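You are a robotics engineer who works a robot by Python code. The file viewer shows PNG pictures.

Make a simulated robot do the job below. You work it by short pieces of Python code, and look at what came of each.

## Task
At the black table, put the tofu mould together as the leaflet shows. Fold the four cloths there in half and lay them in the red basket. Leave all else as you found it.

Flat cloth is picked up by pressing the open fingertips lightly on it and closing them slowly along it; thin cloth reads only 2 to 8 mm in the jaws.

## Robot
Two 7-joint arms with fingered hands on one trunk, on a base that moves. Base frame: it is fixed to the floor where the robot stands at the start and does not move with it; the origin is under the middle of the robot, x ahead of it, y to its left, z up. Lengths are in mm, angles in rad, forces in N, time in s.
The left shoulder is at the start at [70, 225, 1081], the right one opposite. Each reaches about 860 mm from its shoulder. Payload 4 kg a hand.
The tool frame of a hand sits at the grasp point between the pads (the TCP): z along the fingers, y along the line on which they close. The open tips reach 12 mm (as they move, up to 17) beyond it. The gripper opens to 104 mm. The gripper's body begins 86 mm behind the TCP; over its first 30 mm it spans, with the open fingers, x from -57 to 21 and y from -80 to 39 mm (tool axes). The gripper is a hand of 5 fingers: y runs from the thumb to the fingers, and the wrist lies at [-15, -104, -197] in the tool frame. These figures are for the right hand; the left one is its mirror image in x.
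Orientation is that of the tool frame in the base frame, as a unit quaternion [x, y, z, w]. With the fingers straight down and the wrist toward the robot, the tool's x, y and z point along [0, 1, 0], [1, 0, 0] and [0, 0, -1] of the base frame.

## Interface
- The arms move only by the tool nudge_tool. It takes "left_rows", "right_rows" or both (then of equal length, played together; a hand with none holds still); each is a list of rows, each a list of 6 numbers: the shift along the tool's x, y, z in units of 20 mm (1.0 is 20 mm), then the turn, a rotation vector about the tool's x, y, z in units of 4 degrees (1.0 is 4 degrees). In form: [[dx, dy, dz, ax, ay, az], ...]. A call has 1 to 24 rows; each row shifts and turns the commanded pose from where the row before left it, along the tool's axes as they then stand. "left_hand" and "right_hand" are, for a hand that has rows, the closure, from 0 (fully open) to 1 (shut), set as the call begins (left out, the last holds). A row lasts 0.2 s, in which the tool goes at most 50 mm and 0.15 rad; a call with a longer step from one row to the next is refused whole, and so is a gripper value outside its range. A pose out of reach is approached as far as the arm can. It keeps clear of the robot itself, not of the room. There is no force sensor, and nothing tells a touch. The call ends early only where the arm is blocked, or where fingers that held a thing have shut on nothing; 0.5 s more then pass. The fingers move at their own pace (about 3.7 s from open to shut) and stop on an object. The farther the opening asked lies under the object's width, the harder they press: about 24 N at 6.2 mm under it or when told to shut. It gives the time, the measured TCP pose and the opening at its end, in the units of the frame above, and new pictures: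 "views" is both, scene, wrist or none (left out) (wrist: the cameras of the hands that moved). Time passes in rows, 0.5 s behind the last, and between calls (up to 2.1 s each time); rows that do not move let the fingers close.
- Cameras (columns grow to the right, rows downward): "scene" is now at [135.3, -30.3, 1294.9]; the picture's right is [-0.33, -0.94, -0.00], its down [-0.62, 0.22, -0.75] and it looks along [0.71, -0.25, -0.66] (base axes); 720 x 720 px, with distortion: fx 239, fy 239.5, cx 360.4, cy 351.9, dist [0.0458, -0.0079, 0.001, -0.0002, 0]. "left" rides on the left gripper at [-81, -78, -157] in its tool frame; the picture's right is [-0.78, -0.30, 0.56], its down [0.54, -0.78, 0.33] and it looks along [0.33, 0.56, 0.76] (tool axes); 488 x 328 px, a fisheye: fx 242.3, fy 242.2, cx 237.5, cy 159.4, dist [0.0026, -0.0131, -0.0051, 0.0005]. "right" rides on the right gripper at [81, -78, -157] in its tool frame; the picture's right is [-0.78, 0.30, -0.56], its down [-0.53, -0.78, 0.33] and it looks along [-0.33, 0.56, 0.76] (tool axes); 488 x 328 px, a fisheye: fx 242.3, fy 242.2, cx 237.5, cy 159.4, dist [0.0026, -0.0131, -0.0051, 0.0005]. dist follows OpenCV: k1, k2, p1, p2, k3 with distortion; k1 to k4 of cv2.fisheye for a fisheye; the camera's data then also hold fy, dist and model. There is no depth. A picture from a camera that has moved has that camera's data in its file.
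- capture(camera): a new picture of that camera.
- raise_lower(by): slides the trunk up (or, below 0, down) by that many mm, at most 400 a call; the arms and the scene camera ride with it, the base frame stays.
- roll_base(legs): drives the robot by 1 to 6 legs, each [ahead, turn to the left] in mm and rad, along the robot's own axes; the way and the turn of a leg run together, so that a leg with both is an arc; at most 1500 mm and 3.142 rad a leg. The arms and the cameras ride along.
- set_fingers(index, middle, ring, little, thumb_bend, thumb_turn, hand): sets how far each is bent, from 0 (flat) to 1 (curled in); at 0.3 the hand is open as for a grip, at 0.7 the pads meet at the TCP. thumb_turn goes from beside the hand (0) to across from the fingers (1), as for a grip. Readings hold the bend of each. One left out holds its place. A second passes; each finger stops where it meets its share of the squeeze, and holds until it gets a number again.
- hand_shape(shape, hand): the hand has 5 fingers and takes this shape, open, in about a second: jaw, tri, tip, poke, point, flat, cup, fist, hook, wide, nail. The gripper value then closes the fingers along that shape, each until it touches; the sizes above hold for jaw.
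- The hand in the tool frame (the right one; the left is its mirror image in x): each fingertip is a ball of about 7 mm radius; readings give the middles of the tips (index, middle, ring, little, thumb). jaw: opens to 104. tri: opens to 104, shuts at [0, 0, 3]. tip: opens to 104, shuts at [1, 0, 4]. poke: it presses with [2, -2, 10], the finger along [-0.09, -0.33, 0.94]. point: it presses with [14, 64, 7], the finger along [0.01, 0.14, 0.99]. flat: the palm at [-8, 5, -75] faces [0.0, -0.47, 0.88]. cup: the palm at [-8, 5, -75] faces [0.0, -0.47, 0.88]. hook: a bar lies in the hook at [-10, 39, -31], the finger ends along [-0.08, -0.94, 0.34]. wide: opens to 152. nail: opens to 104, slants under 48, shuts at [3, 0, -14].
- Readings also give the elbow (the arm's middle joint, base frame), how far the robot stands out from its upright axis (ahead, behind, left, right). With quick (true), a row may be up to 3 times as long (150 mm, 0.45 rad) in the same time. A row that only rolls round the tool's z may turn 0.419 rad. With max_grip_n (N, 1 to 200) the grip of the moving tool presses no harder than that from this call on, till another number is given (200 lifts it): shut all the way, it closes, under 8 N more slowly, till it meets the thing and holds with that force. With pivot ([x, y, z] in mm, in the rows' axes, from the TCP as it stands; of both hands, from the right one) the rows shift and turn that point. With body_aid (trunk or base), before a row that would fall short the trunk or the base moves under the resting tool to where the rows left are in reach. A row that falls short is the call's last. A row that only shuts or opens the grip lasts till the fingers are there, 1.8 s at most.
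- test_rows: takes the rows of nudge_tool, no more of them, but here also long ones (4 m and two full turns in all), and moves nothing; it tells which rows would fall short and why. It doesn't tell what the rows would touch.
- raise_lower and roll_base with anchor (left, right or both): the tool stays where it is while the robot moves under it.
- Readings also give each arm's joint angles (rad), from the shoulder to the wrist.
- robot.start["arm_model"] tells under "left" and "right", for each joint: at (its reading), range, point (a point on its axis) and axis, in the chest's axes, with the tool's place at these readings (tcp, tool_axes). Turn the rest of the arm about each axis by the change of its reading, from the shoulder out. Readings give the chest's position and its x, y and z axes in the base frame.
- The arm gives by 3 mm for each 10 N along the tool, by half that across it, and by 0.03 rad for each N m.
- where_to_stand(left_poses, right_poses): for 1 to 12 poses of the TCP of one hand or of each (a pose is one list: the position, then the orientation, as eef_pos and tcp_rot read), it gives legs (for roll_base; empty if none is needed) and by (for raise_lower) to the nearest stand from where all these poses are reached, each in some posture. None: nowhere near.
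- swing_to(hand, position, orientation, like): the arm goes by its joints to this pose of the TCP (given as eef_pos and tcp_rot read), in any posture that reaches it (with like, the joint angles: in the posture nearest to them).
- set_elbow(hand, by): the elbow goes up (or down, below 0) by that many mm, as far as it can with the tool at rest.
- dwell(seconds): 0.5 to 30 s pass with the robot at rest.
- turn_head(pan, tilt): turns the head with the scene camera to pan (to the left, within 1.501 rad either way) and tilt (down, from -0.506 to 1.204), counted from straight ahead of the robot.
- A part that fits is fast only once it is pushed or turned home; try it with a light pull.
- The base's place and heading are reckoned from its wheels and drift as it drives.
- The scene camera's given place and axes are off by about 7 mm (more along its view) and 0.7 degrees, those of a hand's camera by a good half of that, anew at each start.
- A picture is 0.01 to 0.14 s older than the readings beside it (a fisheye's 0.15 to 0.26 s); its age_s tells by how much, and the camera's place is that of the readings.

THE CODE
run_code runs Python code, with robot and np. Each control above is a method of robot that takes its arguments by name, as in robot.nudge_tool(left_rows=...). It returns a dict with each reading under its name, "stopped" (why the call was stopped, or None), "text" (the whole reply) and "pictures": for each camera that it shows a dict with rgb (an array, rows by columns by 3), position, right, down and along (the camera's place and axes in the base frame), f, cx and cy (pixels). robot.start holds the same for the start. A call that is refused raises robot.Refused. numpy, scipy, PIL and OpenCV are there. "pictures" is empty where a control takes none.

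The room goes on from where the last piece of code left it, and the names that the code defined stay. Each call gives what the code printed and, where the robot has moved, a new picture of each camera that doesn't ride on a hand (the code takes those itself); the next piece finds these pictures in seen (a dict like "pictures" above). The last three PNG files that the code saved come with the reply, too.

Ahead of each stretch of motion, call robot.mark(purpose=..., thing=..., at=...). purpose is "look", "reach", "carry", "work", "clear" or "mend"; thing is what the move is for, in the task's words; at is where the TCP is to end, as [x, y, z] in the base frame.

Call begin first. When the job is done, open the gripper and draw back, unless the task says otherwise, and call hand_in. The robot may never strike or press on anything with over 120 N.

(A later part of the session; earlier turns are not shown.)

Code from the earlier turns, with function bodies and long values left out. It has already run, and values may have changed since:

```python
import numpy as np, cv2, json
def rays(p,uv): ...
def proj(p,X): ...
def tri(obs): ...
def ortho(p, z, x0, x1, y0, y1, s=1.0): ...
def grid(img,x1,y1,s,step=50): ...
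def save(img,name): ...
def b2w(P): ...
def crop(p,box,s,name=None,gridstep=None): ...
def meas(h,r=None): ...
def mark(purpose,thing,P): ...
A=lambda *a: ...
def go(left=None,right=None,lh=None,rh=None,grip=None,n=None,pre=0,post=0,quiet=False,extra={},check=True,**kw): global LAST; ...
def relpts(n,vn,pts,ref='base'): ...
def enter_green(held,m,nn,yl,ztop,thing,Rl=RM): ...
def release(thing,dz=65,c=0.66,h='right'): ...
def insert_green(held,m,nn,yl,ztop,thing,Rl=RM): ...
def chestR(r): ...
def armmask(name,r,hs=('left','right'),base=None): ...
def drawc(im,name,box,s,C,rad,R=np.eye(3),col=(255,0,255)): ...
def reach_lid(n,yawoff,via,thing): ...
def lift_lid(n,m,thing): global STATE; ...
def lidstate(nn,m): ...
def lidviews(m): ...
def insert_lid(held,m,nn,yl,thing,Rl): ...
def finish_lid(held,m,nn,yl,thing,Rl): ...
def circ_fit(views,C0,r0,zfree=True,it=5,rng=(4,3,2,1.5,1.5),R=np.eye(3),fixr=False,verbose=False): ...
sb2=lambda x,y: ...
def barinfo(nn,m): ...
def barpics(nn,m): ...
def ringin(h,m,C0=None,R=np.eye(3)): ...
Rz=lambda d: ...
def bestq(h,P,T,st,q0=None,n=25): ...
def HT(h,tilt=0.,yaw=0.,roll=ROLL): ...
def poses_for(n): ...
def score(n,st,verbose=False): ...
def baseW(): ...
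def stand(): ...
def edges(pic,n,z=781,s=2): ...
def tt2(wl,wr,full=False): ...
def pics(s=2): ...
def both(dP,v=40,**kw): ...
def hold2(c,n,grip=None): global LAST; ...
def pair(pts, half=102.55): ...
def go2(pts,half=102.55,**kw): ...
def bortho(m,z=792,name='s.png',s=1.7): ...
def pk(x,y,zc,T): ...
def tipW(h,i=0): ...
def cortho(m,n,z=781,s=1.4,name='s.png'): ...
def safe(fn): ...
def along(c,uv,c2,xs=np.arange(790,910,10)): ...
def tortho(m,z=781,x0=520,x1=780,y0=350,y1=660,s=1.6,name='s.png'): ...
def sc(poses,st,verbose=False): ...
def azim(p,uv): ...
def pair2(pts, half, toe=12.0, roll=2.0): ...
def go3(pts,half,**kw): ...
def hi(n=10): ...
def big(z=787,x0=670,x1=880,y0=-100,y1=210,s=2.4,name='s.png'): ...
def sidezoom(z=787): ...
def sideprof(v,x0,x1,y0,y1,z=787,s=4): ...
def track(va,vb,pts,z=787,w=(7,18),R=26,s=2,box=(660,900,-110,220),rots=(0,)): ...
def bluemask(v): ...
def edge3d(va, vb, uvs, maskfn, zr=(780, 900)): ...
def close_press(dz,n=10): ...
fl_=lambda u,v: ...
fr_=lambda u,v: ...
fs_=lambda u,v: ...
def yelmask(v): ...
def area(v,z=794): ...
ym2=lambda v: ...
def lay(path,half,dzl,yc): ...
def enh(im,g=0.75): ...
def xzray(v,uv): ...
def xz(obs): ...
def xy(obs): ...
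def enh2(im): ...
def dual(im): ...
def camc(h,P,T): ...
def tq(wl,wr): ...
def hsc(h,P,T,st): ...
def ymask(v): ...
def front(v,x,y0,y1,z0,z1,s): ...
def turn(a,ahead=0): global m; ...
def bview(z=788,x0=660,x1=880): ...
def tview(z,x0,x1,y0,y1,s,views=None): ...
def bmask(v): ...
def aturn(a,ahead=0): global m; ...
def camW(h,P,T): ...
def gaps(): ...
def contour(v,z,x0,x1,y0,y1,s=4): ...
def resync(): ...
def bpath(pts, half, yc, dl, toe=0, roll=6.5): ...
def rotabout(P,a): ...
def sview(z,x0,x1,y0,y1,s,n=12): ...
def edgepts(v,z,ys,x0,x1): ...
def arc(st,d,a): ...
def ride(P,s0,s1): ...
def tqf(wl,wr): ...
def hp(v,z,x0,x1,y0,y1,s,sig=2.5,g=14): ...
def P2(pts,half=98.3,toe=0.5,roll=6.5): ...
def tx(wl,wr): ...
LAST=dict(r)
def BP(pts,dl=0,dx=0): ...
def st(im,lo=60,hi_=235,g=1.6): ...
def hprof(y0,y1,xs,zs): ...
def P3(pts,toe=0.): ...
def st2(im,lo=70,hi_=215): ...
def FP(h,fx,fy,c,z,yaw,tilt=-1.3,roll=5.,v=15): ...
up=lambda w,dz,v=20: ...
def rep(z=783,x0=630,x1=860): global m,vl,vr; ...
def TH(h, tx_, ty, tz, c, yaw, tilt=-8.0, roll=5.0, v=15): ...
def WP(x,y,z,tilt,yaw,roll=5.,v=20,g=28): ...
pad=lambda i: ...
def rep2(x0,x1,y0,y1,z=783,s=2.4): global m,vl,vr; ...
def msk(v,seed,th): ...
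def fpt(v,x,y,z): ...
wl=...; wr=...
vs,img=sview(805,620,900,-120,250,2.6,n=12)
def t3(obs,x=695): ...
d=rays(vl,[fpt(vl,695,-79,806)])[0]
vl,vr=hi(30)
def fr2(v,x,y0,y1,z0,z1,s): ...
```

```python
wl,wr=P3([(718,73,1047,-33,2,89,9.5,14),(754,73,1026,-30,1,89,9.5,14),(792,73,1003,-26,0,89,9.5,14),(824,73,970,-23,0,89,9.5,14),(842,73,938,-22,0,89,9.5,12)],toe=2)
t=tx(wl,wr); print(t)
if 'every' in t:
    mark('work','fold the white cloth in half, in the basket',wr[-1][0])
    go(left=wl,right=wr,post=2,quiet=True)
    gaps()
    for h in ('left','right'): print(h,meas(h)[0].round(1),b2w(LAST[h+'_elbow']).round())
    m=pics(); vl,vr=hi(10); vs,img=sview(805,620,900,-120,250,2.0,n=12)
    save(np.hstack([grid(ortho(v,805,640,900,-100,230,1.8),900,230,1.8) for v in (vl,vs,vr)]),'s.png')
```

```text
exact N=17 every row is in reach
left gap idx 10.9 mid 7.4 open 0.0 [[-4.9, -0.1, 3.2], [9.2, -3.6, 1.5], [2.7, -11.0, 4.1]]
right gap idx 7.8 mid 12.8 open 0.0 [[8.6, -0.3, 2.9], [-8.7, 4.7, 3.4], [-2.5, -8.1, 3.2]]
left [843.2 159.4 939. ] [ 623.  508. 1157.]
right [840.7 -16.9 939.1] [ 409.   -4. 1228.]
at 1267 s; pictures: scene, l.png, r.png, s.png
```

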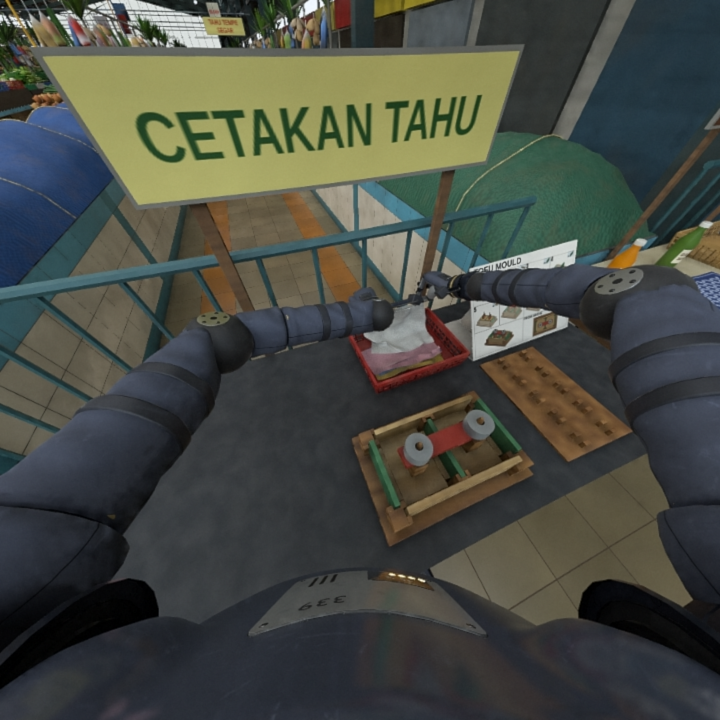

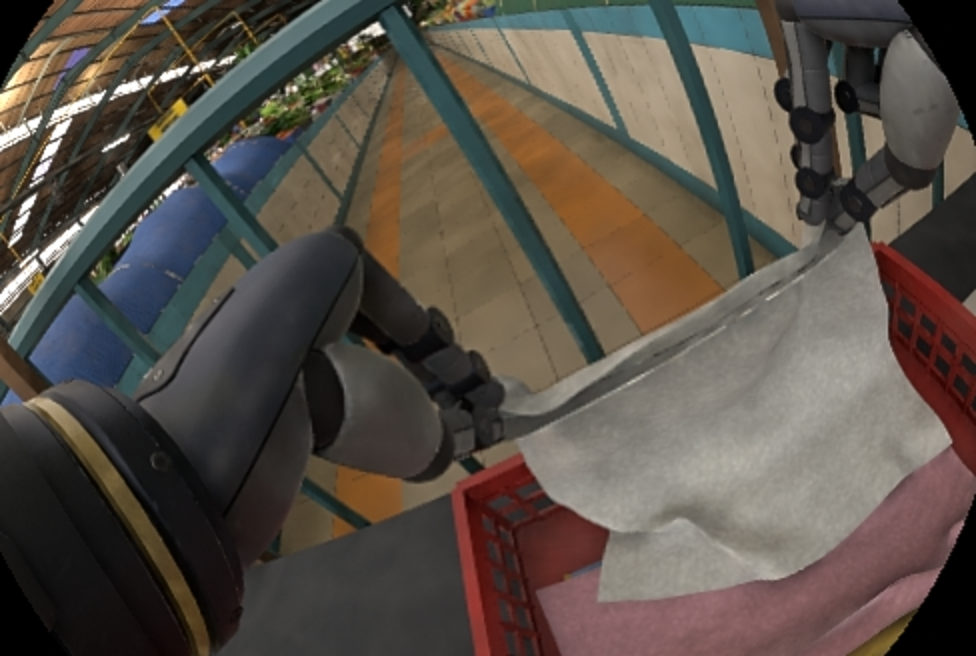

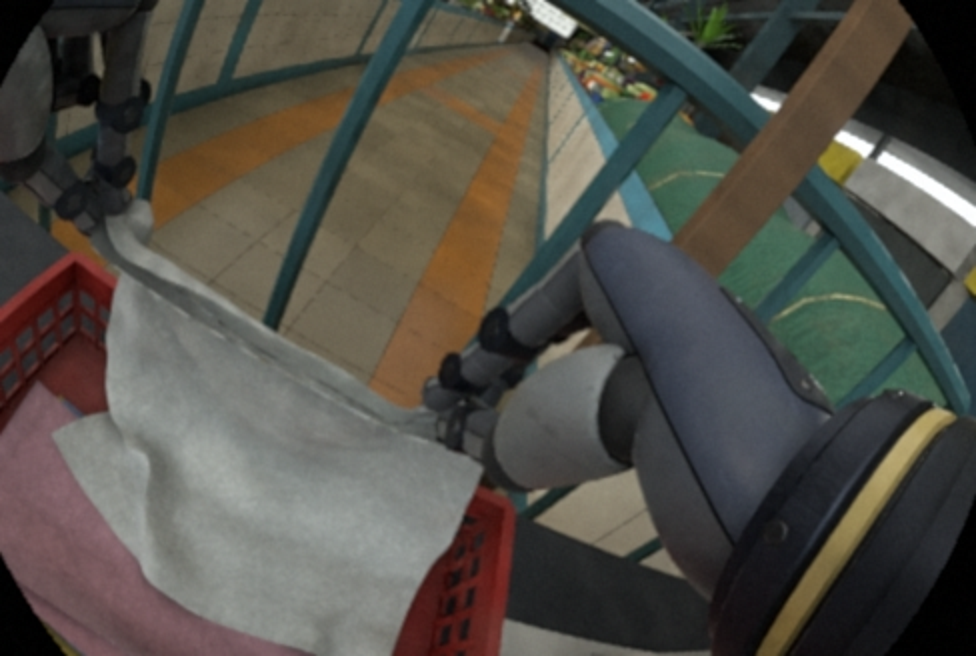

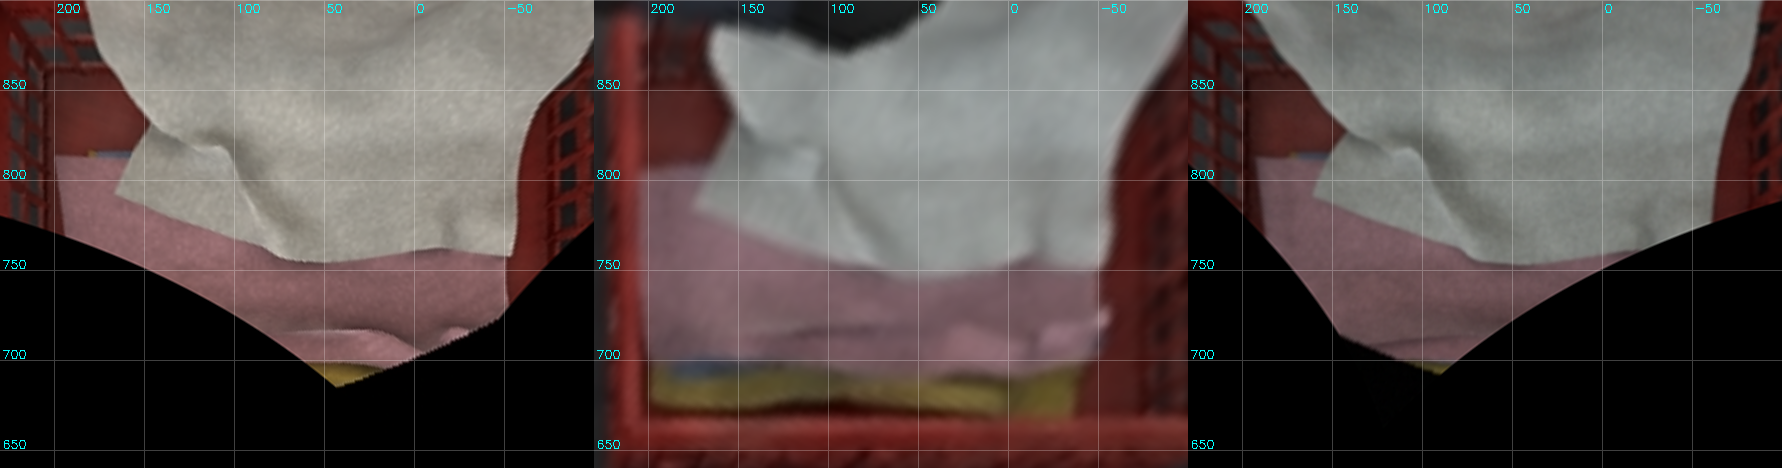

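```python
vl,vr=hi(24)
save(enh(crop(vl,(270,225,420,315),8.5,gridstep=10),0.7),'l.png'); save(enh(crop(vr,(10,180,150,320),8,gridstep=10),0.7),'r.png')
def t3o(obs,z=805):
    X,e=tri([(v,proj(v,A(x,y,z))[0]) for v,x,y in obs]); print(X.round(1),[q.tolist() for q in e]); return X
t3o([(vl,792.5,166.5),(vr,791,161.5),(vs,785,176)])
t3o([(vl,819,109),(vr,818,110),(vs,817,108)])
t3o([(vl,758,-54),(vs,752,-52)])
t3o([(vl,813,199),(vr,813,193),(vs,807,206)])
tview(800,730,880,-80,220,2.9)
```

```text
[797.5 170.2 788.6] [[0.2, 0.6], [0.3, -0.7], [0.0, 0.0]]
[817.1 109.  806.6] [[0.4, 0.8], [0.3, 0.3], [-0.2, -0.3]]
[760.6 -61.  793.1] [[-0.2, 0.2], [0.1, -0.0]]
[818.5 202.4 791.5] [[1.0, -0.1], [-0.4, -0.3], [-0.2, -0.1]]
at 1267 s; pictures: l.png, r.png, s.png
```

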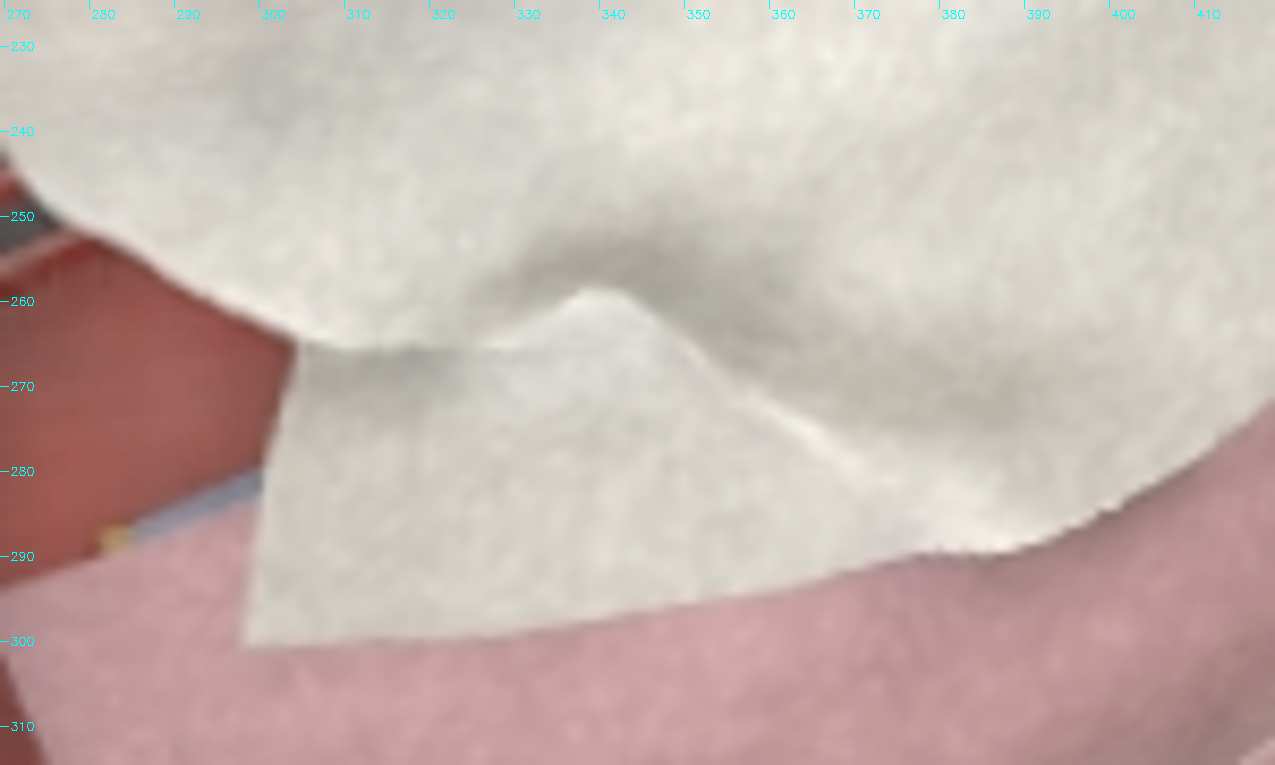

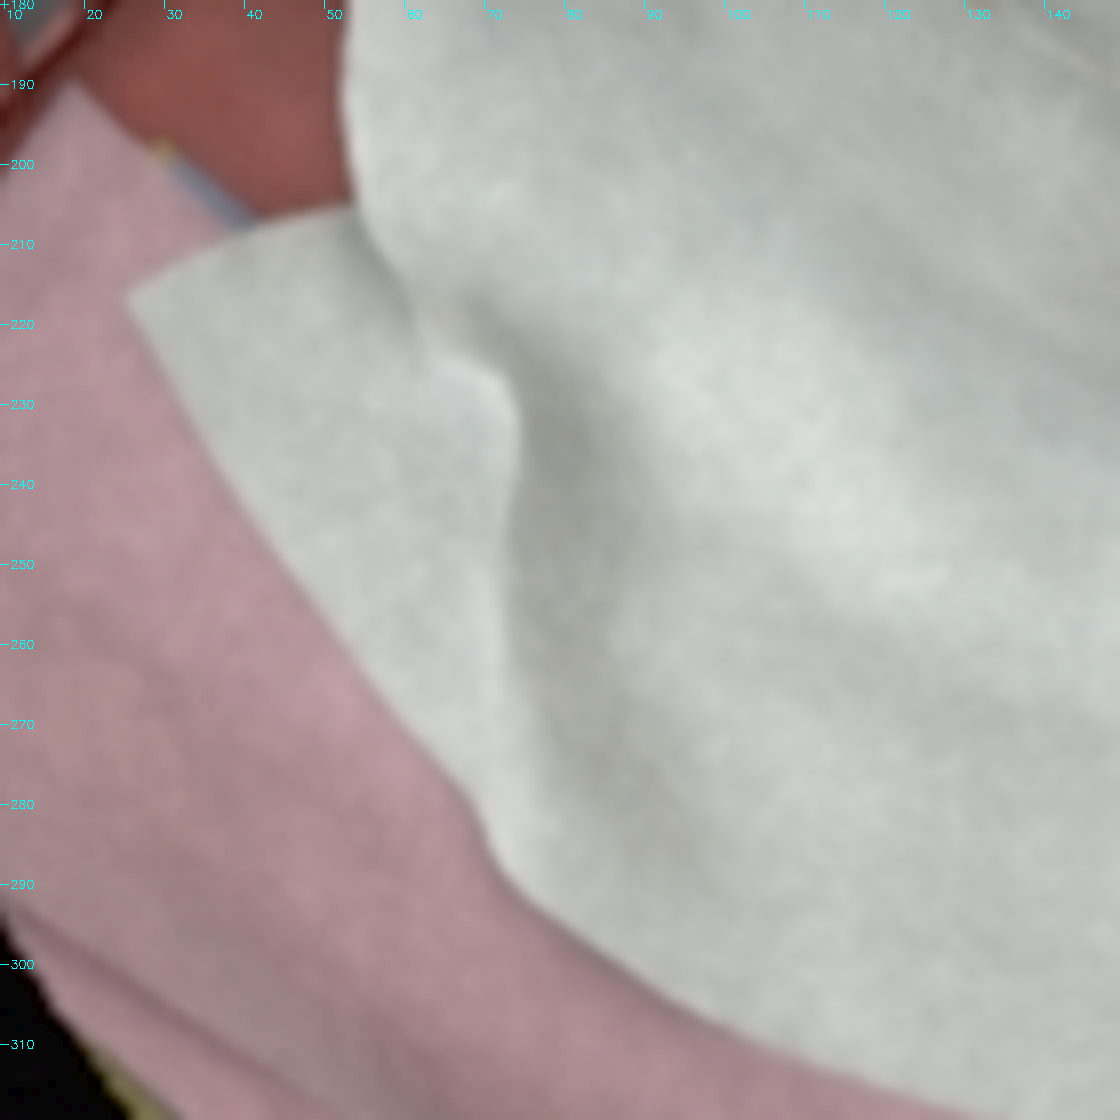

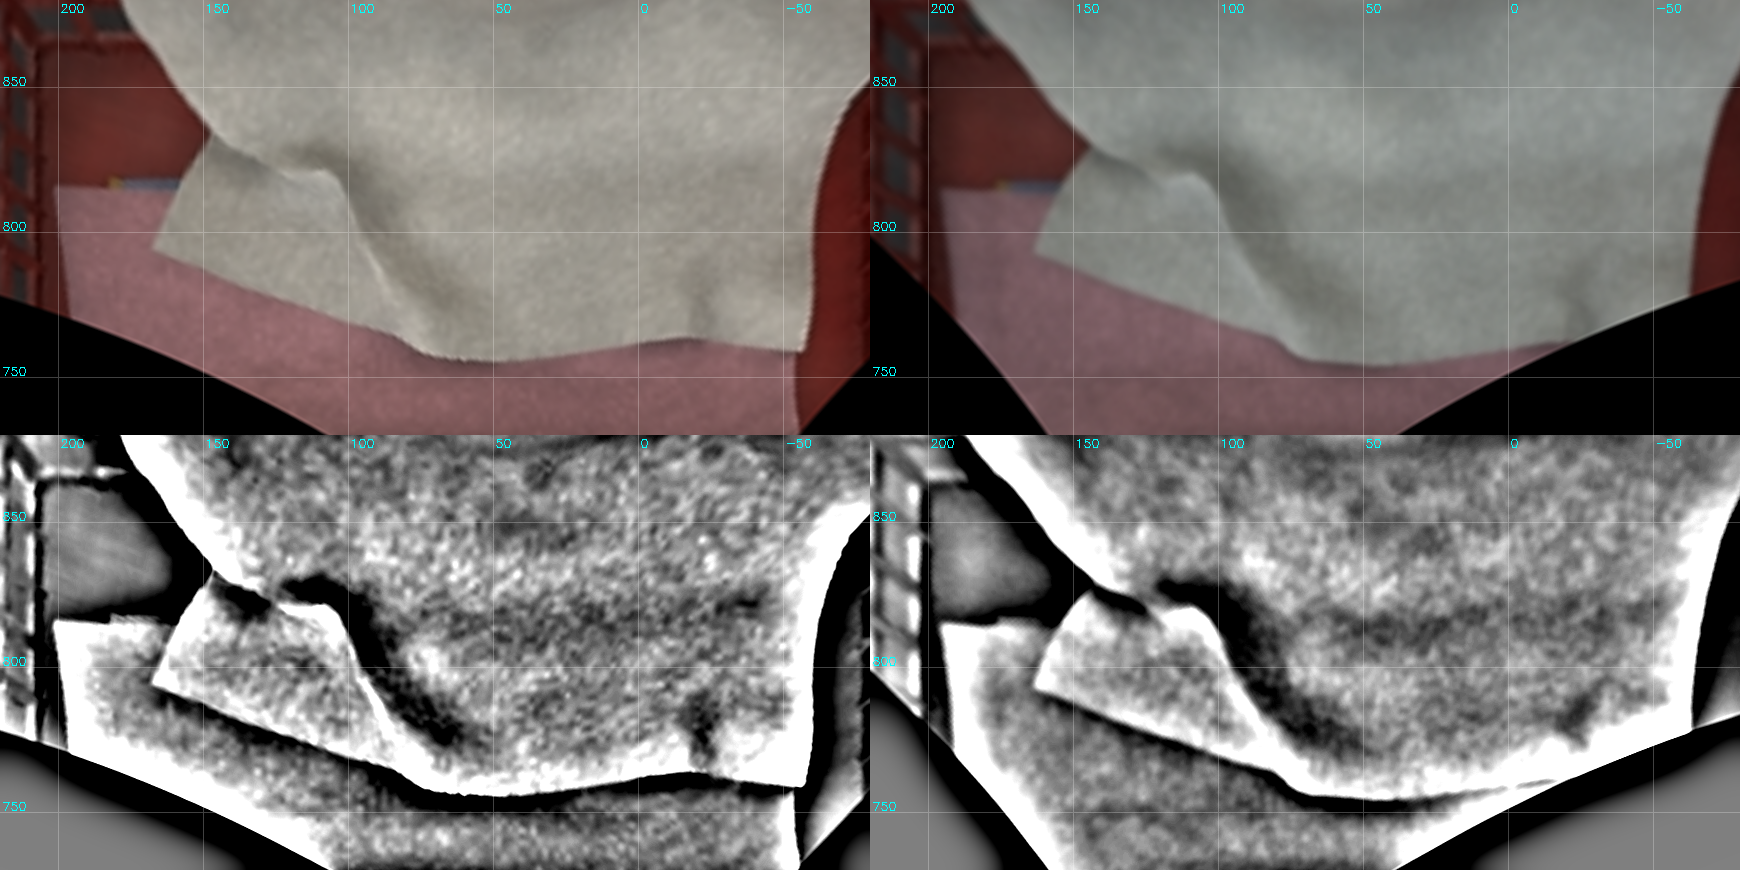

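```python
save(enh(crop(vl,(390,80,488,240),7,gridstep=10),0.7),'l.png'); save(enh(crop(vr,(170,180,280,328),7,gridstep=10),0.7),'r.png')
vs,img=sview(805,620,900,-120,250,2.0,n=24)
save(enh(crop(vs,(360,270,460,370),11,gridstep=10),0.7),'s.png')
```

```text
at 1267 s; pictures: l.png, r.png, s.png
```

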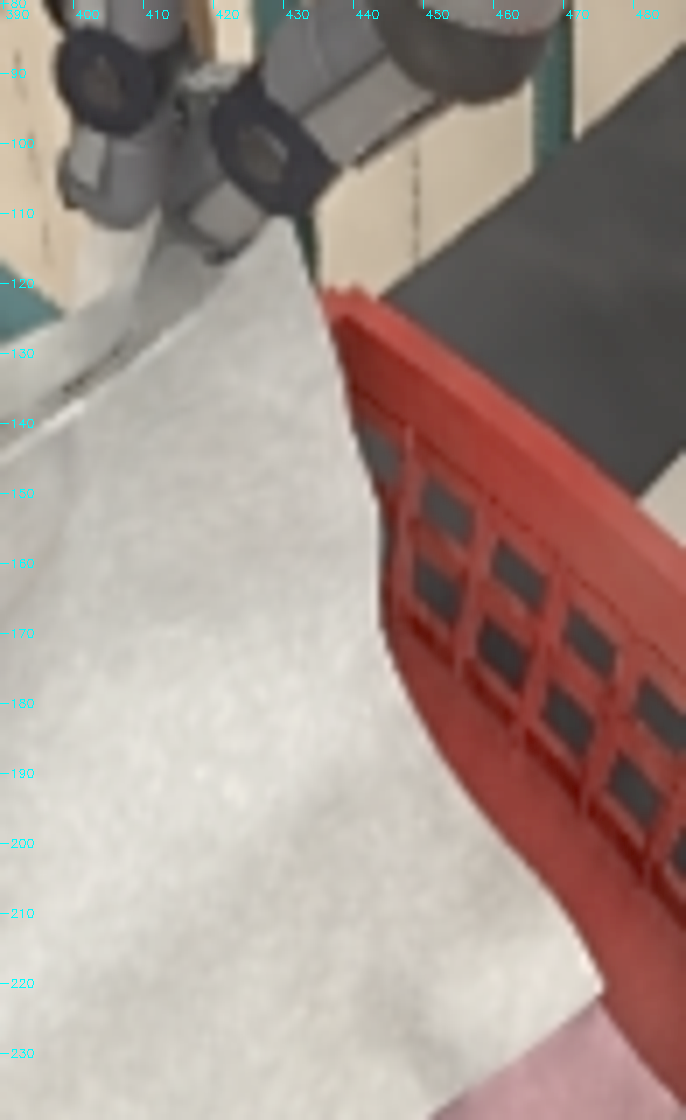

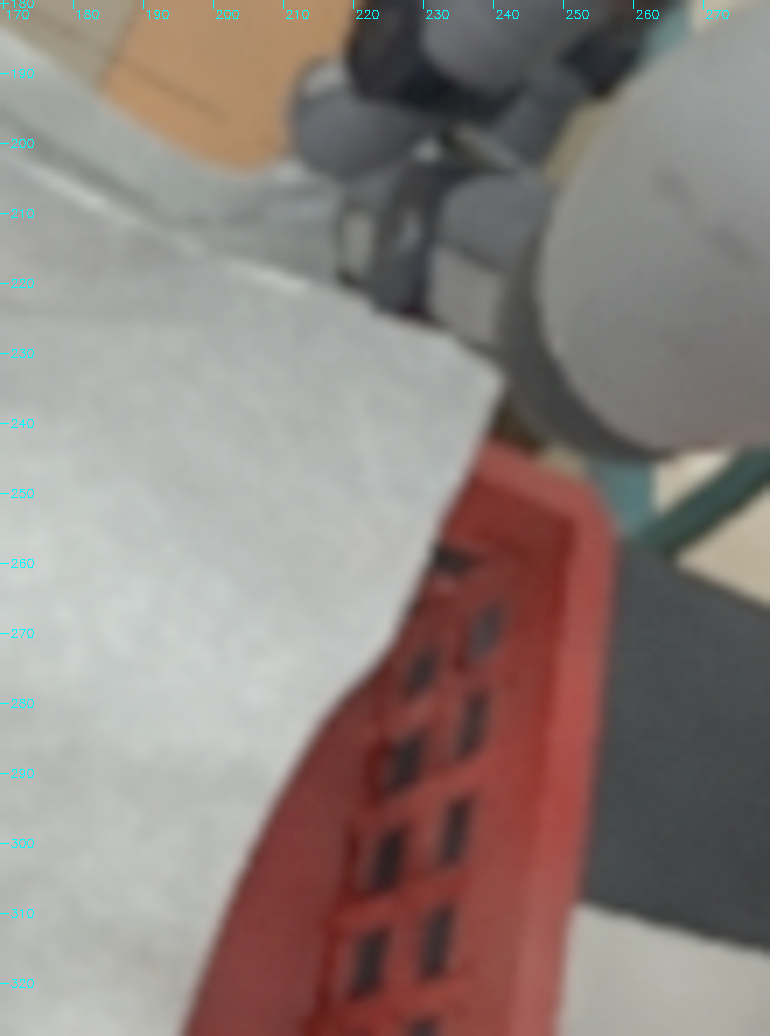

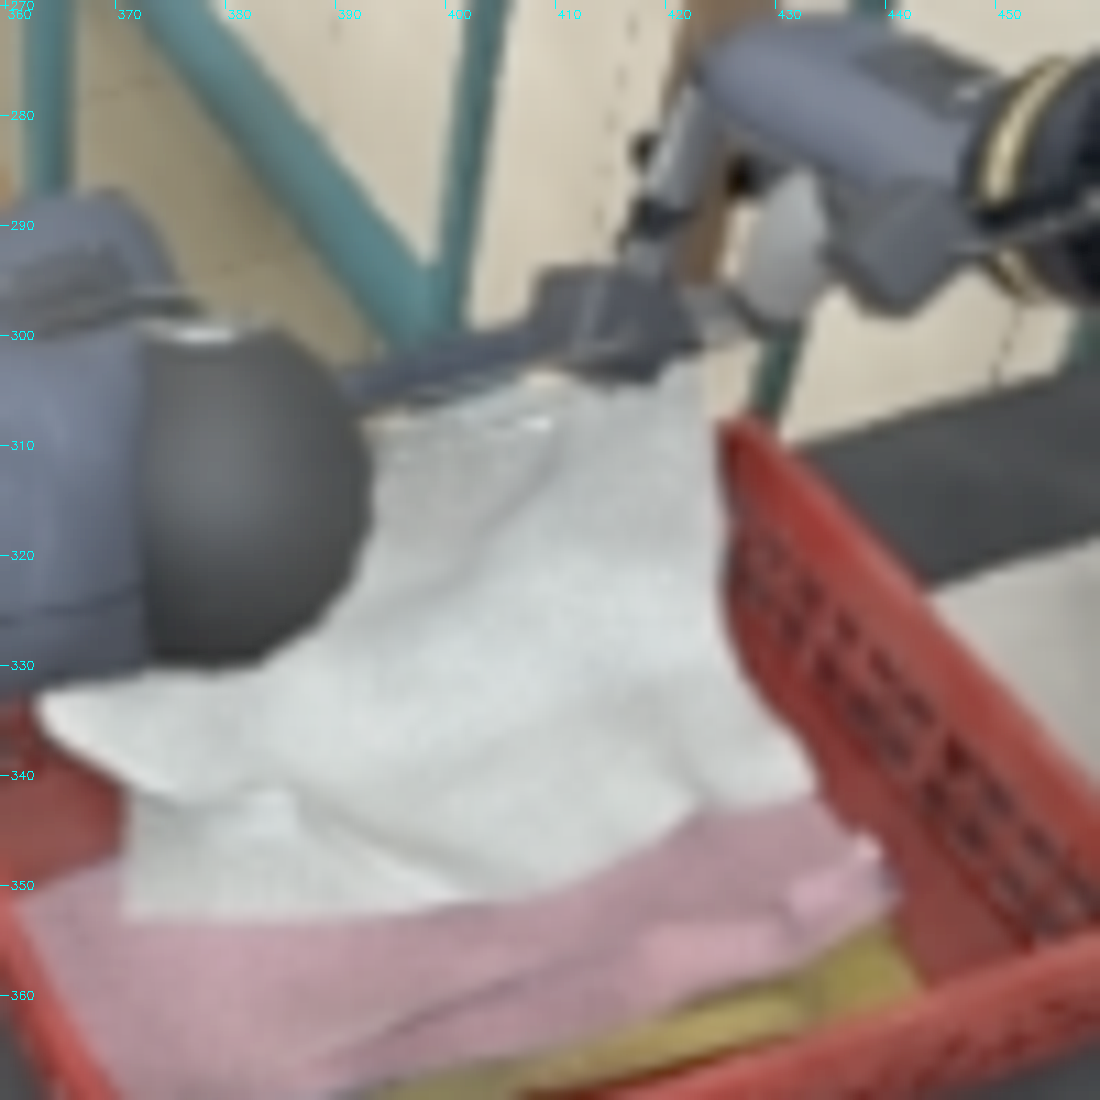

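```python
def edge3(va,pa,vb,pb):
    from scipy.interpolate import interp1d
    pb=np.array(pb,float); t=np.r_[0,np.cumsum(np.linalg.norm(np.diff(pb,axis=0),axis=1))]
    q=interp1d(t,pb,axis=0)(np.linspace(0,t[-1],300)); out=[]
    for p in pa:
        best=None
        for u in q:
            X,e=tri([(va,np.array(p,float)),(vb,u)]); 
            d=rays(va,[p])[0]; d2=rays(vb,[u])[0]; n=np.cross(d,d2); err=abs(n@(va['position']-vb['position']))/np.linalg.norm(n)
            if best is None or err<best[0]: best=(err,X)
        out.append(best[1]); print(p,best[1].round(1),round(best[0],2))
    out=np.array(out); print('len',np.linalg.norm(np.diff(out,axis=0),axis=1).sum().round(1)); return out
L=[(475.5,221),(470,210),(462,201),(453,190),(446,178),(443.3,166),(443.3,154),(439,138),(435,124),(430.5,111)]
Sx=[(433.5,341.7),(432,337),(429.5,334),(427,330.5),(425.3,326),(425,321),(425.4,316.5),(424.5,311),(423.5,306),(422.5,301)]
e1=edge3(vl,L,vs,Sx)
Rr=[(195.5,327),(199,316),(204,303),(211,290),(218,280),(224.5,273),(230,260),(236,246),(241.5,232.5)]
e2=edge3(vl,L[2:],vr,Rr)
print(meas('right')[0],[tipW('right',i).round(1) for i in (0,1,4)])
```

```text
(475.5, 221) [748.3 -26.  848.6] 0.01
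(470, 210) [770.5 -49.3 816.6] 0.0
(462, 201) [772.6 -23.8 856.2] 0.02
(453, 190) [813.6 -63.7 796.7] 2.33
(446, 178) [ 866.8 -111.7  730.8] 2.18
(443.3, 166) [858.4 -87.3 784. ] 0.09
(443.3, 154) [850.1 -73.8 823.7] 0.14
(439, 138) [856.7 -70.  848.6] 0.11
(435, 124) [850.7 -55.  882.2] 0.12
(430.5, 111) [846.5 -43.4 907.9] 0.05
len 466.0
(462, 201) [797.  -68.5 785.4] 0.03
(453, 190) [820.9 -73.3 779.3] 0.15
(446, 178) [842.4 -78.5 779.6] 0.21
(443.3, 166) [850.9 -78.  797.4] 0.01
(443.3, 154) [849.3 -72.9 825. ] 0.0
(439, 138) [850.4 -62.9 857.2] 0.08
(435, 124) [850.8 -55.1 882.1] 0.07
(430.5, 111) [851.2 -49.  901.5] 1.86
len 175.2
[840.7 -16.9 939.1] [array([840.7,  -8. , 937.6]), array([847.1, -24.8, 936.5]), array([834.6, -19.1, 932.7])]
at 1267 s; pictures: none, as the robot has not moved
```

```python
wl,wr=P3([(825,75,985,-24,1,89,9.5,18),(775,79,1040,-28,5,89,9.5,22),(728,82,1062,-31,8,89,9.5,16),(710,83,1056,-32,9,89,9.5,8)],toe=2)
t=tx(wl,wr); print(t)
fl,fr=P3([(716,83,1035,-31,9,89,9.5,8),(727,83,1018,-30,9,89,9.5,10),(744,83,1001,-28,7,89,9.5,12),(780,83,967,-25,3,89,9.5,14),(815,83,932,-21,0,89,9.5,14)],toe=2)
print(tqf(wl+fl,wr+fr))
if 'every' in t:
    mark('mend','white cloth: lay the lower half nearer',wr[-1][0])
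    go(left=wl,right=wr,post=3,quiet=True)
    gaps()
    for h in ('left','right'): print(h,meas(h)[0].round(1),b2w(LAST[h+'_elbow']).round())
    m=pics(); vl,vr=hi(10); vs,img=sview(805,620,900,-120,250,2.0,n=12)
    save(np.hstack([grid(ortho(v,820,640,800,-100,230,1.8),800,230,1.8) for v in (vl,vs,vr)]),'s.png')
```

```text
exact N=14 every row is in reach
every row is in reach
left gap idx 10.9 mid 6.5 open 0.0 [[-4.9, -0.1, 3.2], [9.0, -4.5, 1.1], [2.7, -11.0, 4.1]]
right gap idx 7.8 mid 12.8 open 0.0 [[8.6, -0.3, 2.9], [-8.7, 4.7, 3.4], [-2.5, -8.1, 3.2]]
left [ 697.2  168.7 1055.9] [ 617.  481. 1193.]
right [ 722.    -5.6 1056.5] [ 256. -100. 1282.]
at 1271 s; pictures: scene, l.png, r.png, s.png
```

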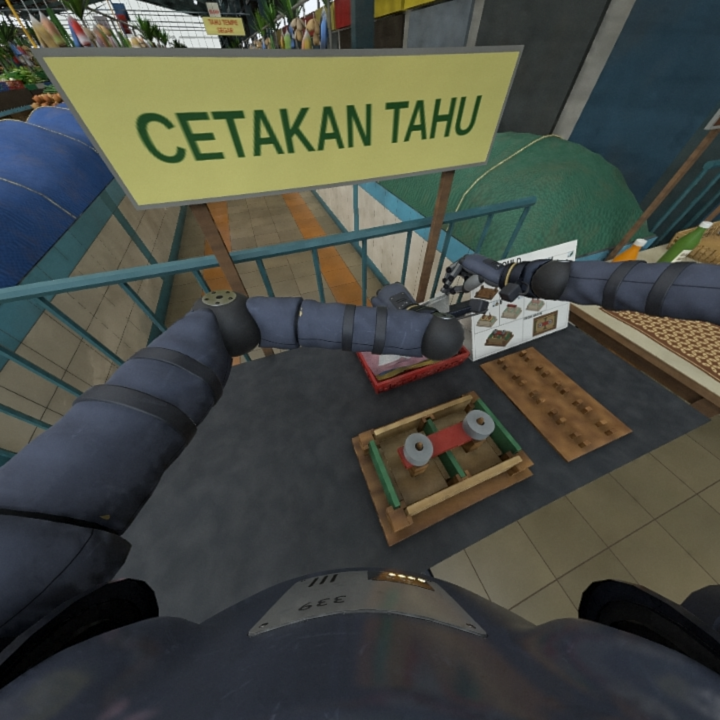

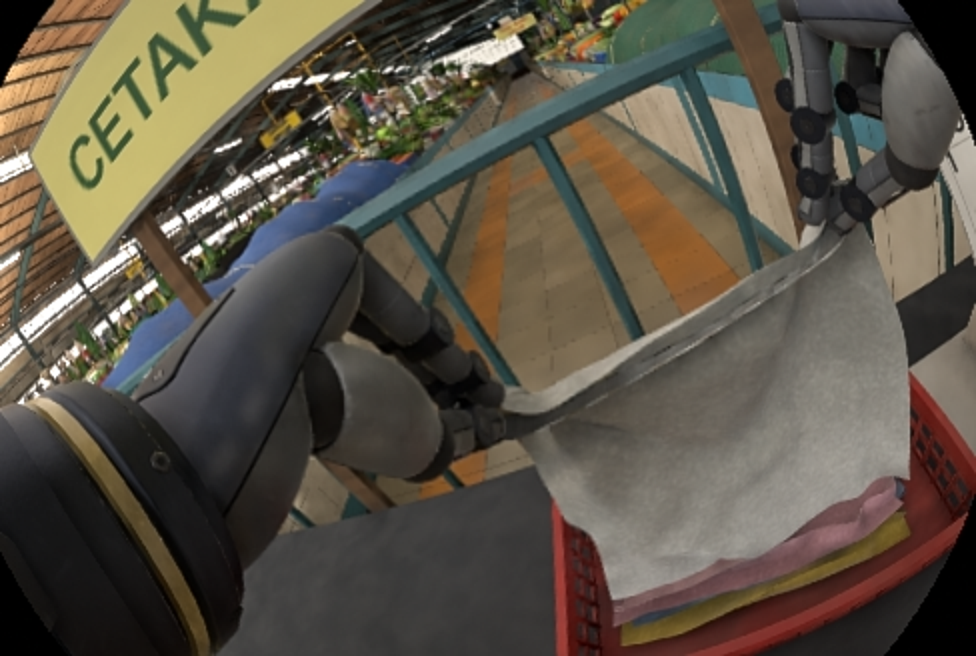

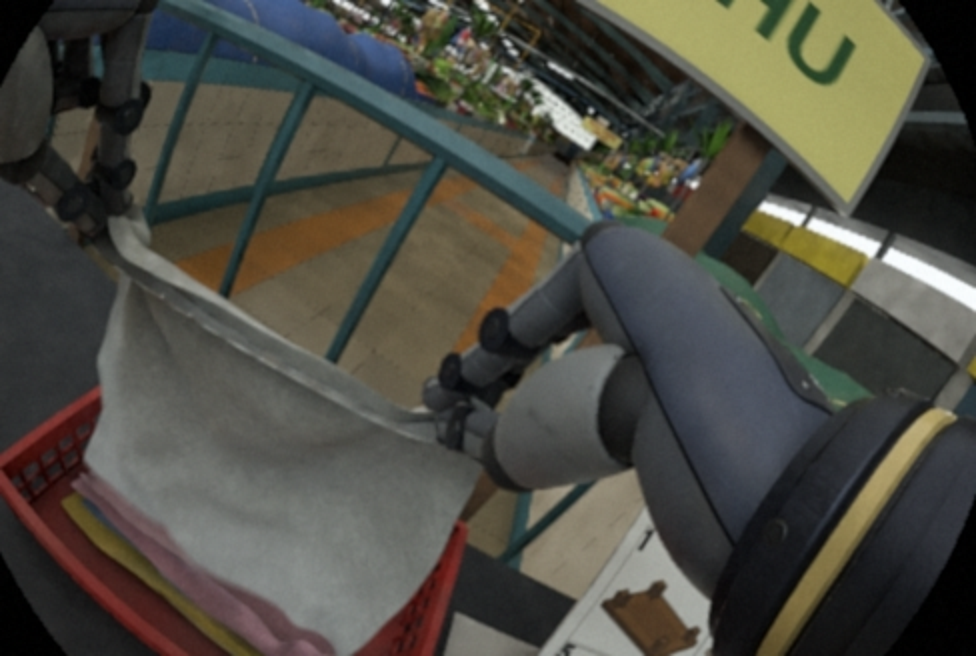

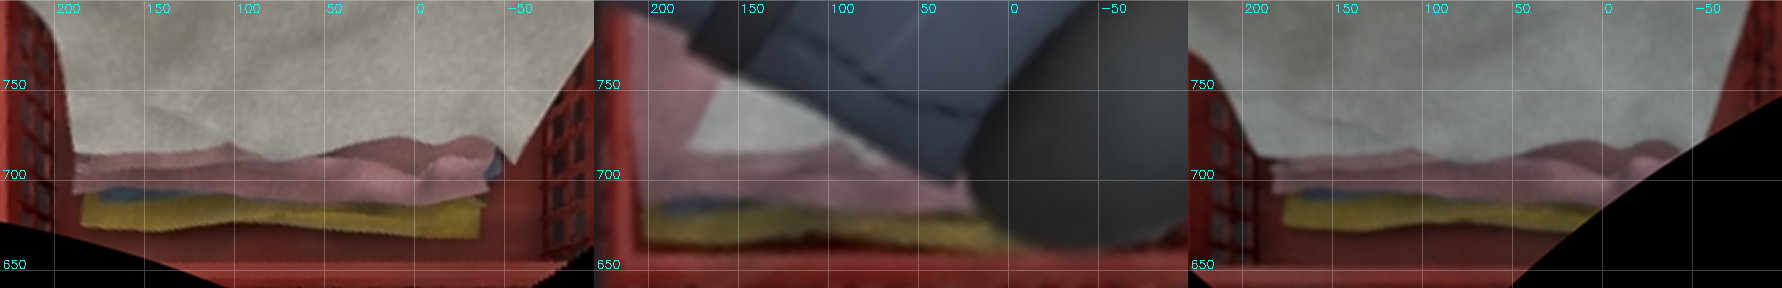

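```python
wl,wr=P3([(716,81,1036,-31,8.5,89,9.5,8),(726,81,1019,-30,8,89,9.5,10),(743,81,1002,-28,6.5,89,9.5,12),(779,81,968,-25,3,89,9.5,14),(816,81,932,-20,0,89,9.5,14)],toe=2)
t=tx(wl,wr); print(t)
if 'every' in t:
    mark('work','fold the white cloth in half, in the basket',wr[-1][0])
    go(left=wl,right=wr,post=1,quiet=True)
    gaps()
    for h in ('left','right'): print(h,meas(h)[0].round(1),b2w(LAST[h+'_elbow']).round())
    m=pics(); vl,vr=hi(10); vs,img=sview(805,620,900,-120,250,2.0,n=12)
    save(np.hstack([grid(ortho(v,795,660,900,-100,230,1.8),900,230,1.8) for v in (vl,vs,vr)]),'s.png')
```

```text
exact N=16 every row is in reach
left gap idx 10.9 mid 6.5 open 0.0 [[-4.9, -0.1, 3.2], [9.0, -4.5, 1.1], [2.7, -11.0, 4.1]]
right gap idx 7.8 mid 12.8 open 0.0 [[8.6, -0.3, 2.9], [-8.7, 4.7, 3.4], [-2.5, -8.1, 3.2]]
left [818.  167.1 932.4] [ 627.  522. 1149.]
right [814.9  -9.4 933.5] [ 387.  -27. 1237.]
at 1275 s; pictures: scene, l.png, r.png, s.png
```

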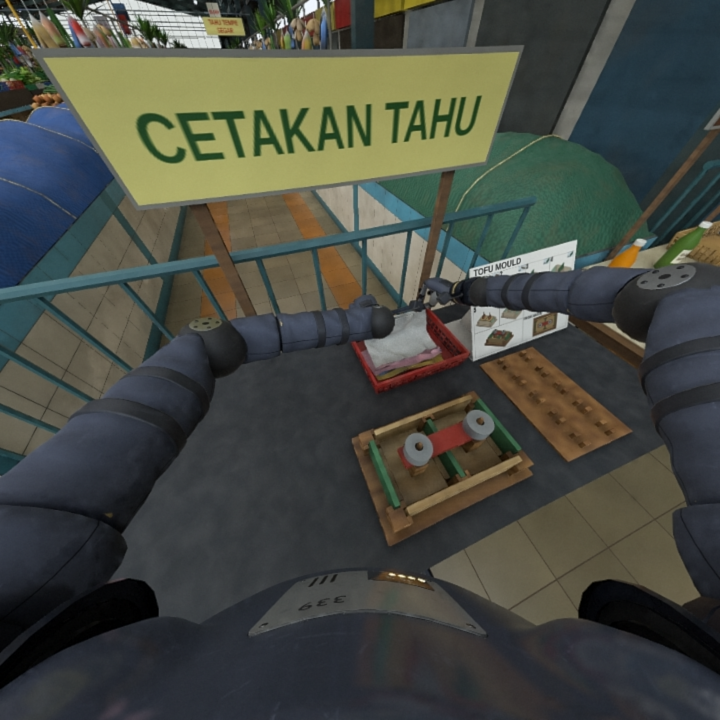

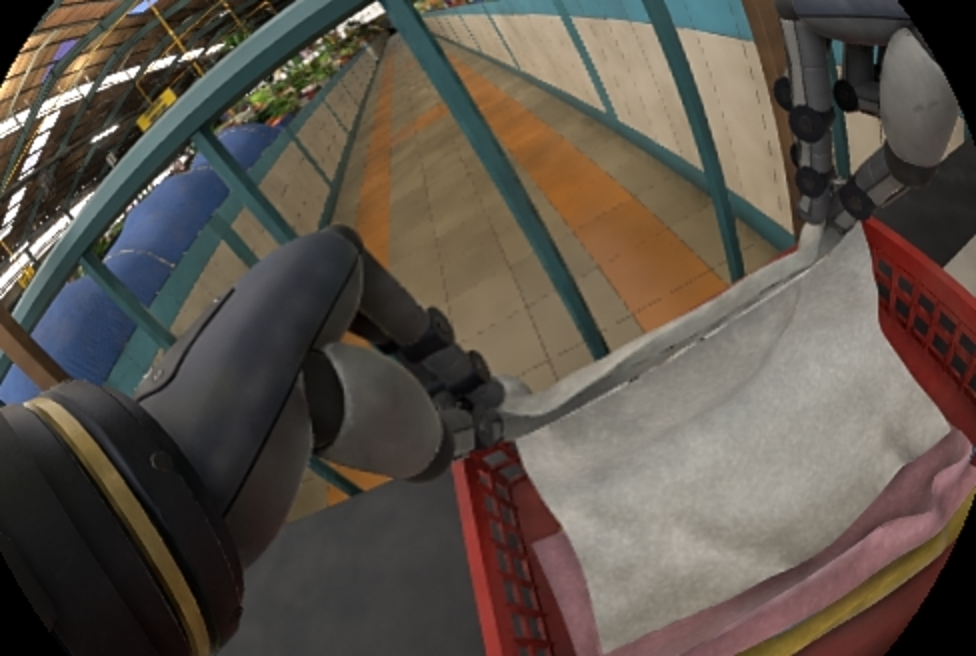

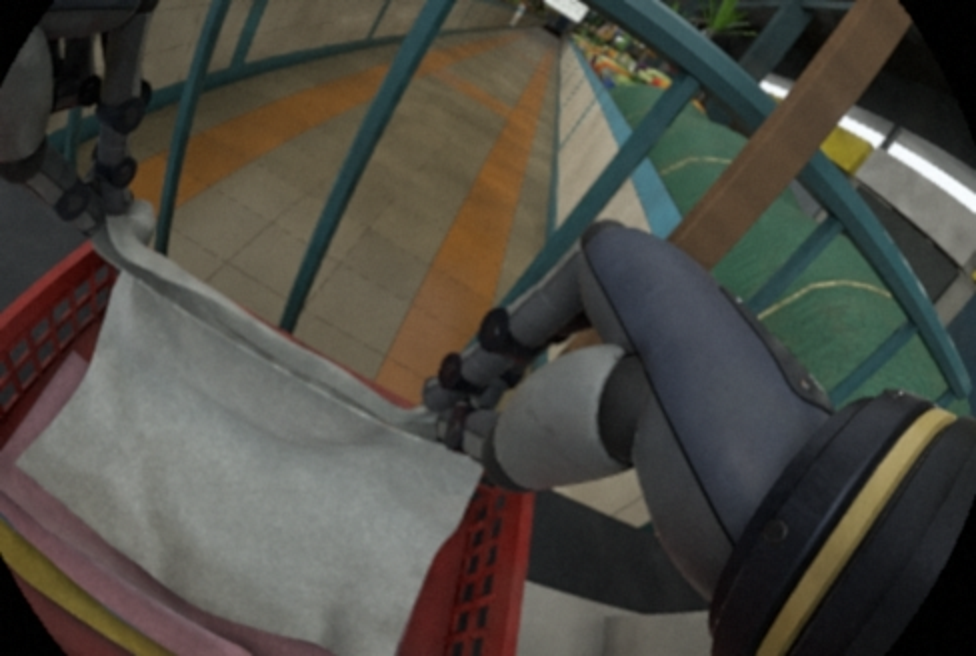

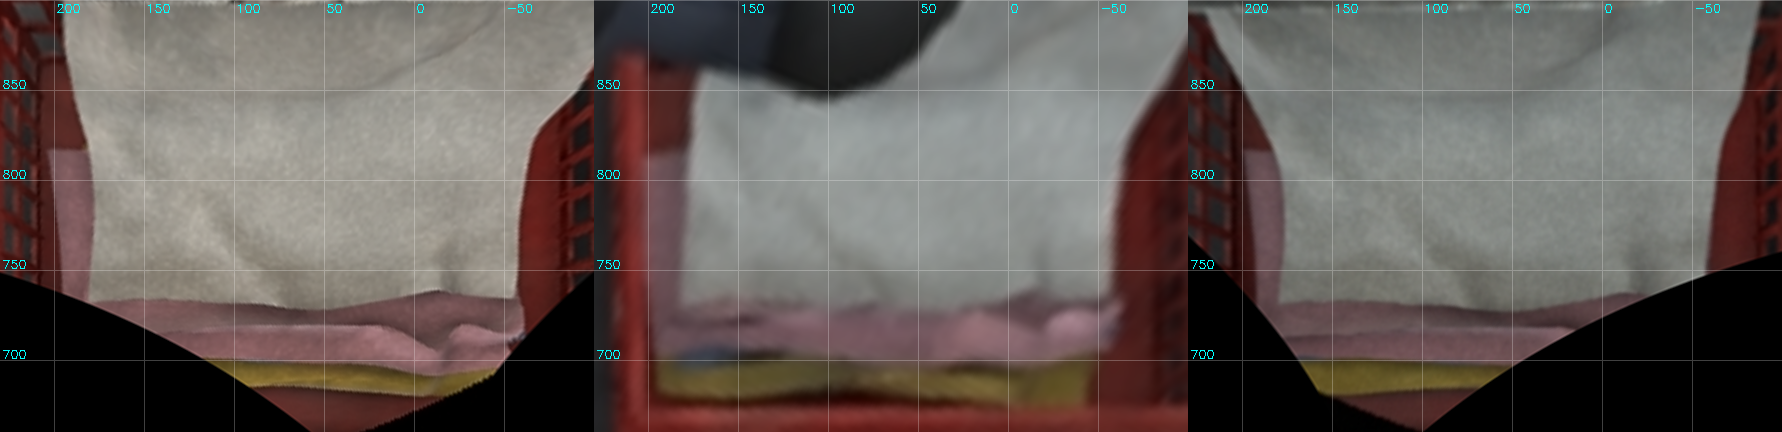

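```python
for h in ('left','right'): print(h,LAST[h+'_fingertips'])
wl,wr=P3([(821,80,903,-18,0,89,9.5,11),(800,80,878,-14,0,89,9.5,12),(777,80,853,-9,0,89,9.5,12),(764,80,834,-6,0,89,9.5,9)],toe=2)
t=tx(wl,wr); print(t)
fl,fr=P3([(758,80,817,-3,0,89,9.5,6)],toe=2); print(tqf(wl+fl,wr+fr))
if 'every' in t:
    mark('work','fold the white cloth in half, in the basket',wr[-1][0])
    go(left=wl,right=wr,post=1,quiet=True)
    gaps()
    for h in ('left','right'): print(h,meas(h)[0].round(1),b2w(LAST[h+'_elbow']).round(),[tipW(h,i).round() for i in range(5)])
    m=pics(); vl,vr=hi(12); vs,img=sview(805,620,900,-120,250,2.0,n=12)
    save(np.hstack([grid(ortho(v,797,660,900,-100,230,1.8),900,230,1.8) for v in (vl,vs,vr)]),'s.png')
```

```text
left [[-4.9, -0.1, 3.2], [9.0, -4.5, 1.1], [24.5, -5.5, -65.3], [37.1, -6.0, -70.5], [2.7, -11.0, 4.1]]
right [[8.6, -0.3, 2.9], [-8.7, 4.7, 3.4], [-25.0, -4.4, -65.0], [-36.8, -5.8, -70.5], [-2.5, -8.1, 3.2]]
exact N=12 every row is in reach
every row is in reach
left gap idx 12.4 mid 6.5 open 0.0 [[-5.0, 1.4, 3.0], [9.0, -4.5, 1.1], [2.7, -11.0, 4.1]]
right gap idx 7.8 mid 12.8 open 0.0 [[8.6, -0.3, 2.9], [-8.7, 4.7, 3.4], [-2.5, -8.1, 3.2]]
left [765.3 165.8 834.2] [ 607.  513. 1106.] [array([767., 160., 832.]), array([761., 175., 831.]), array([754., 201., 893.]), array([754., 215., 896.]), array([755., 168., 829.])]
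right [763.2 -10.8 835. ] [ 399.  -15. 1204.] [array([763.,  -2., 834.]), array([769., -19., 831.]), array([753., -46., 894.]), array([752., -59., 897.]), array([756., -13., 831.])]
at 1278 s; pictures: scene, l.png, r.png, s.png
```

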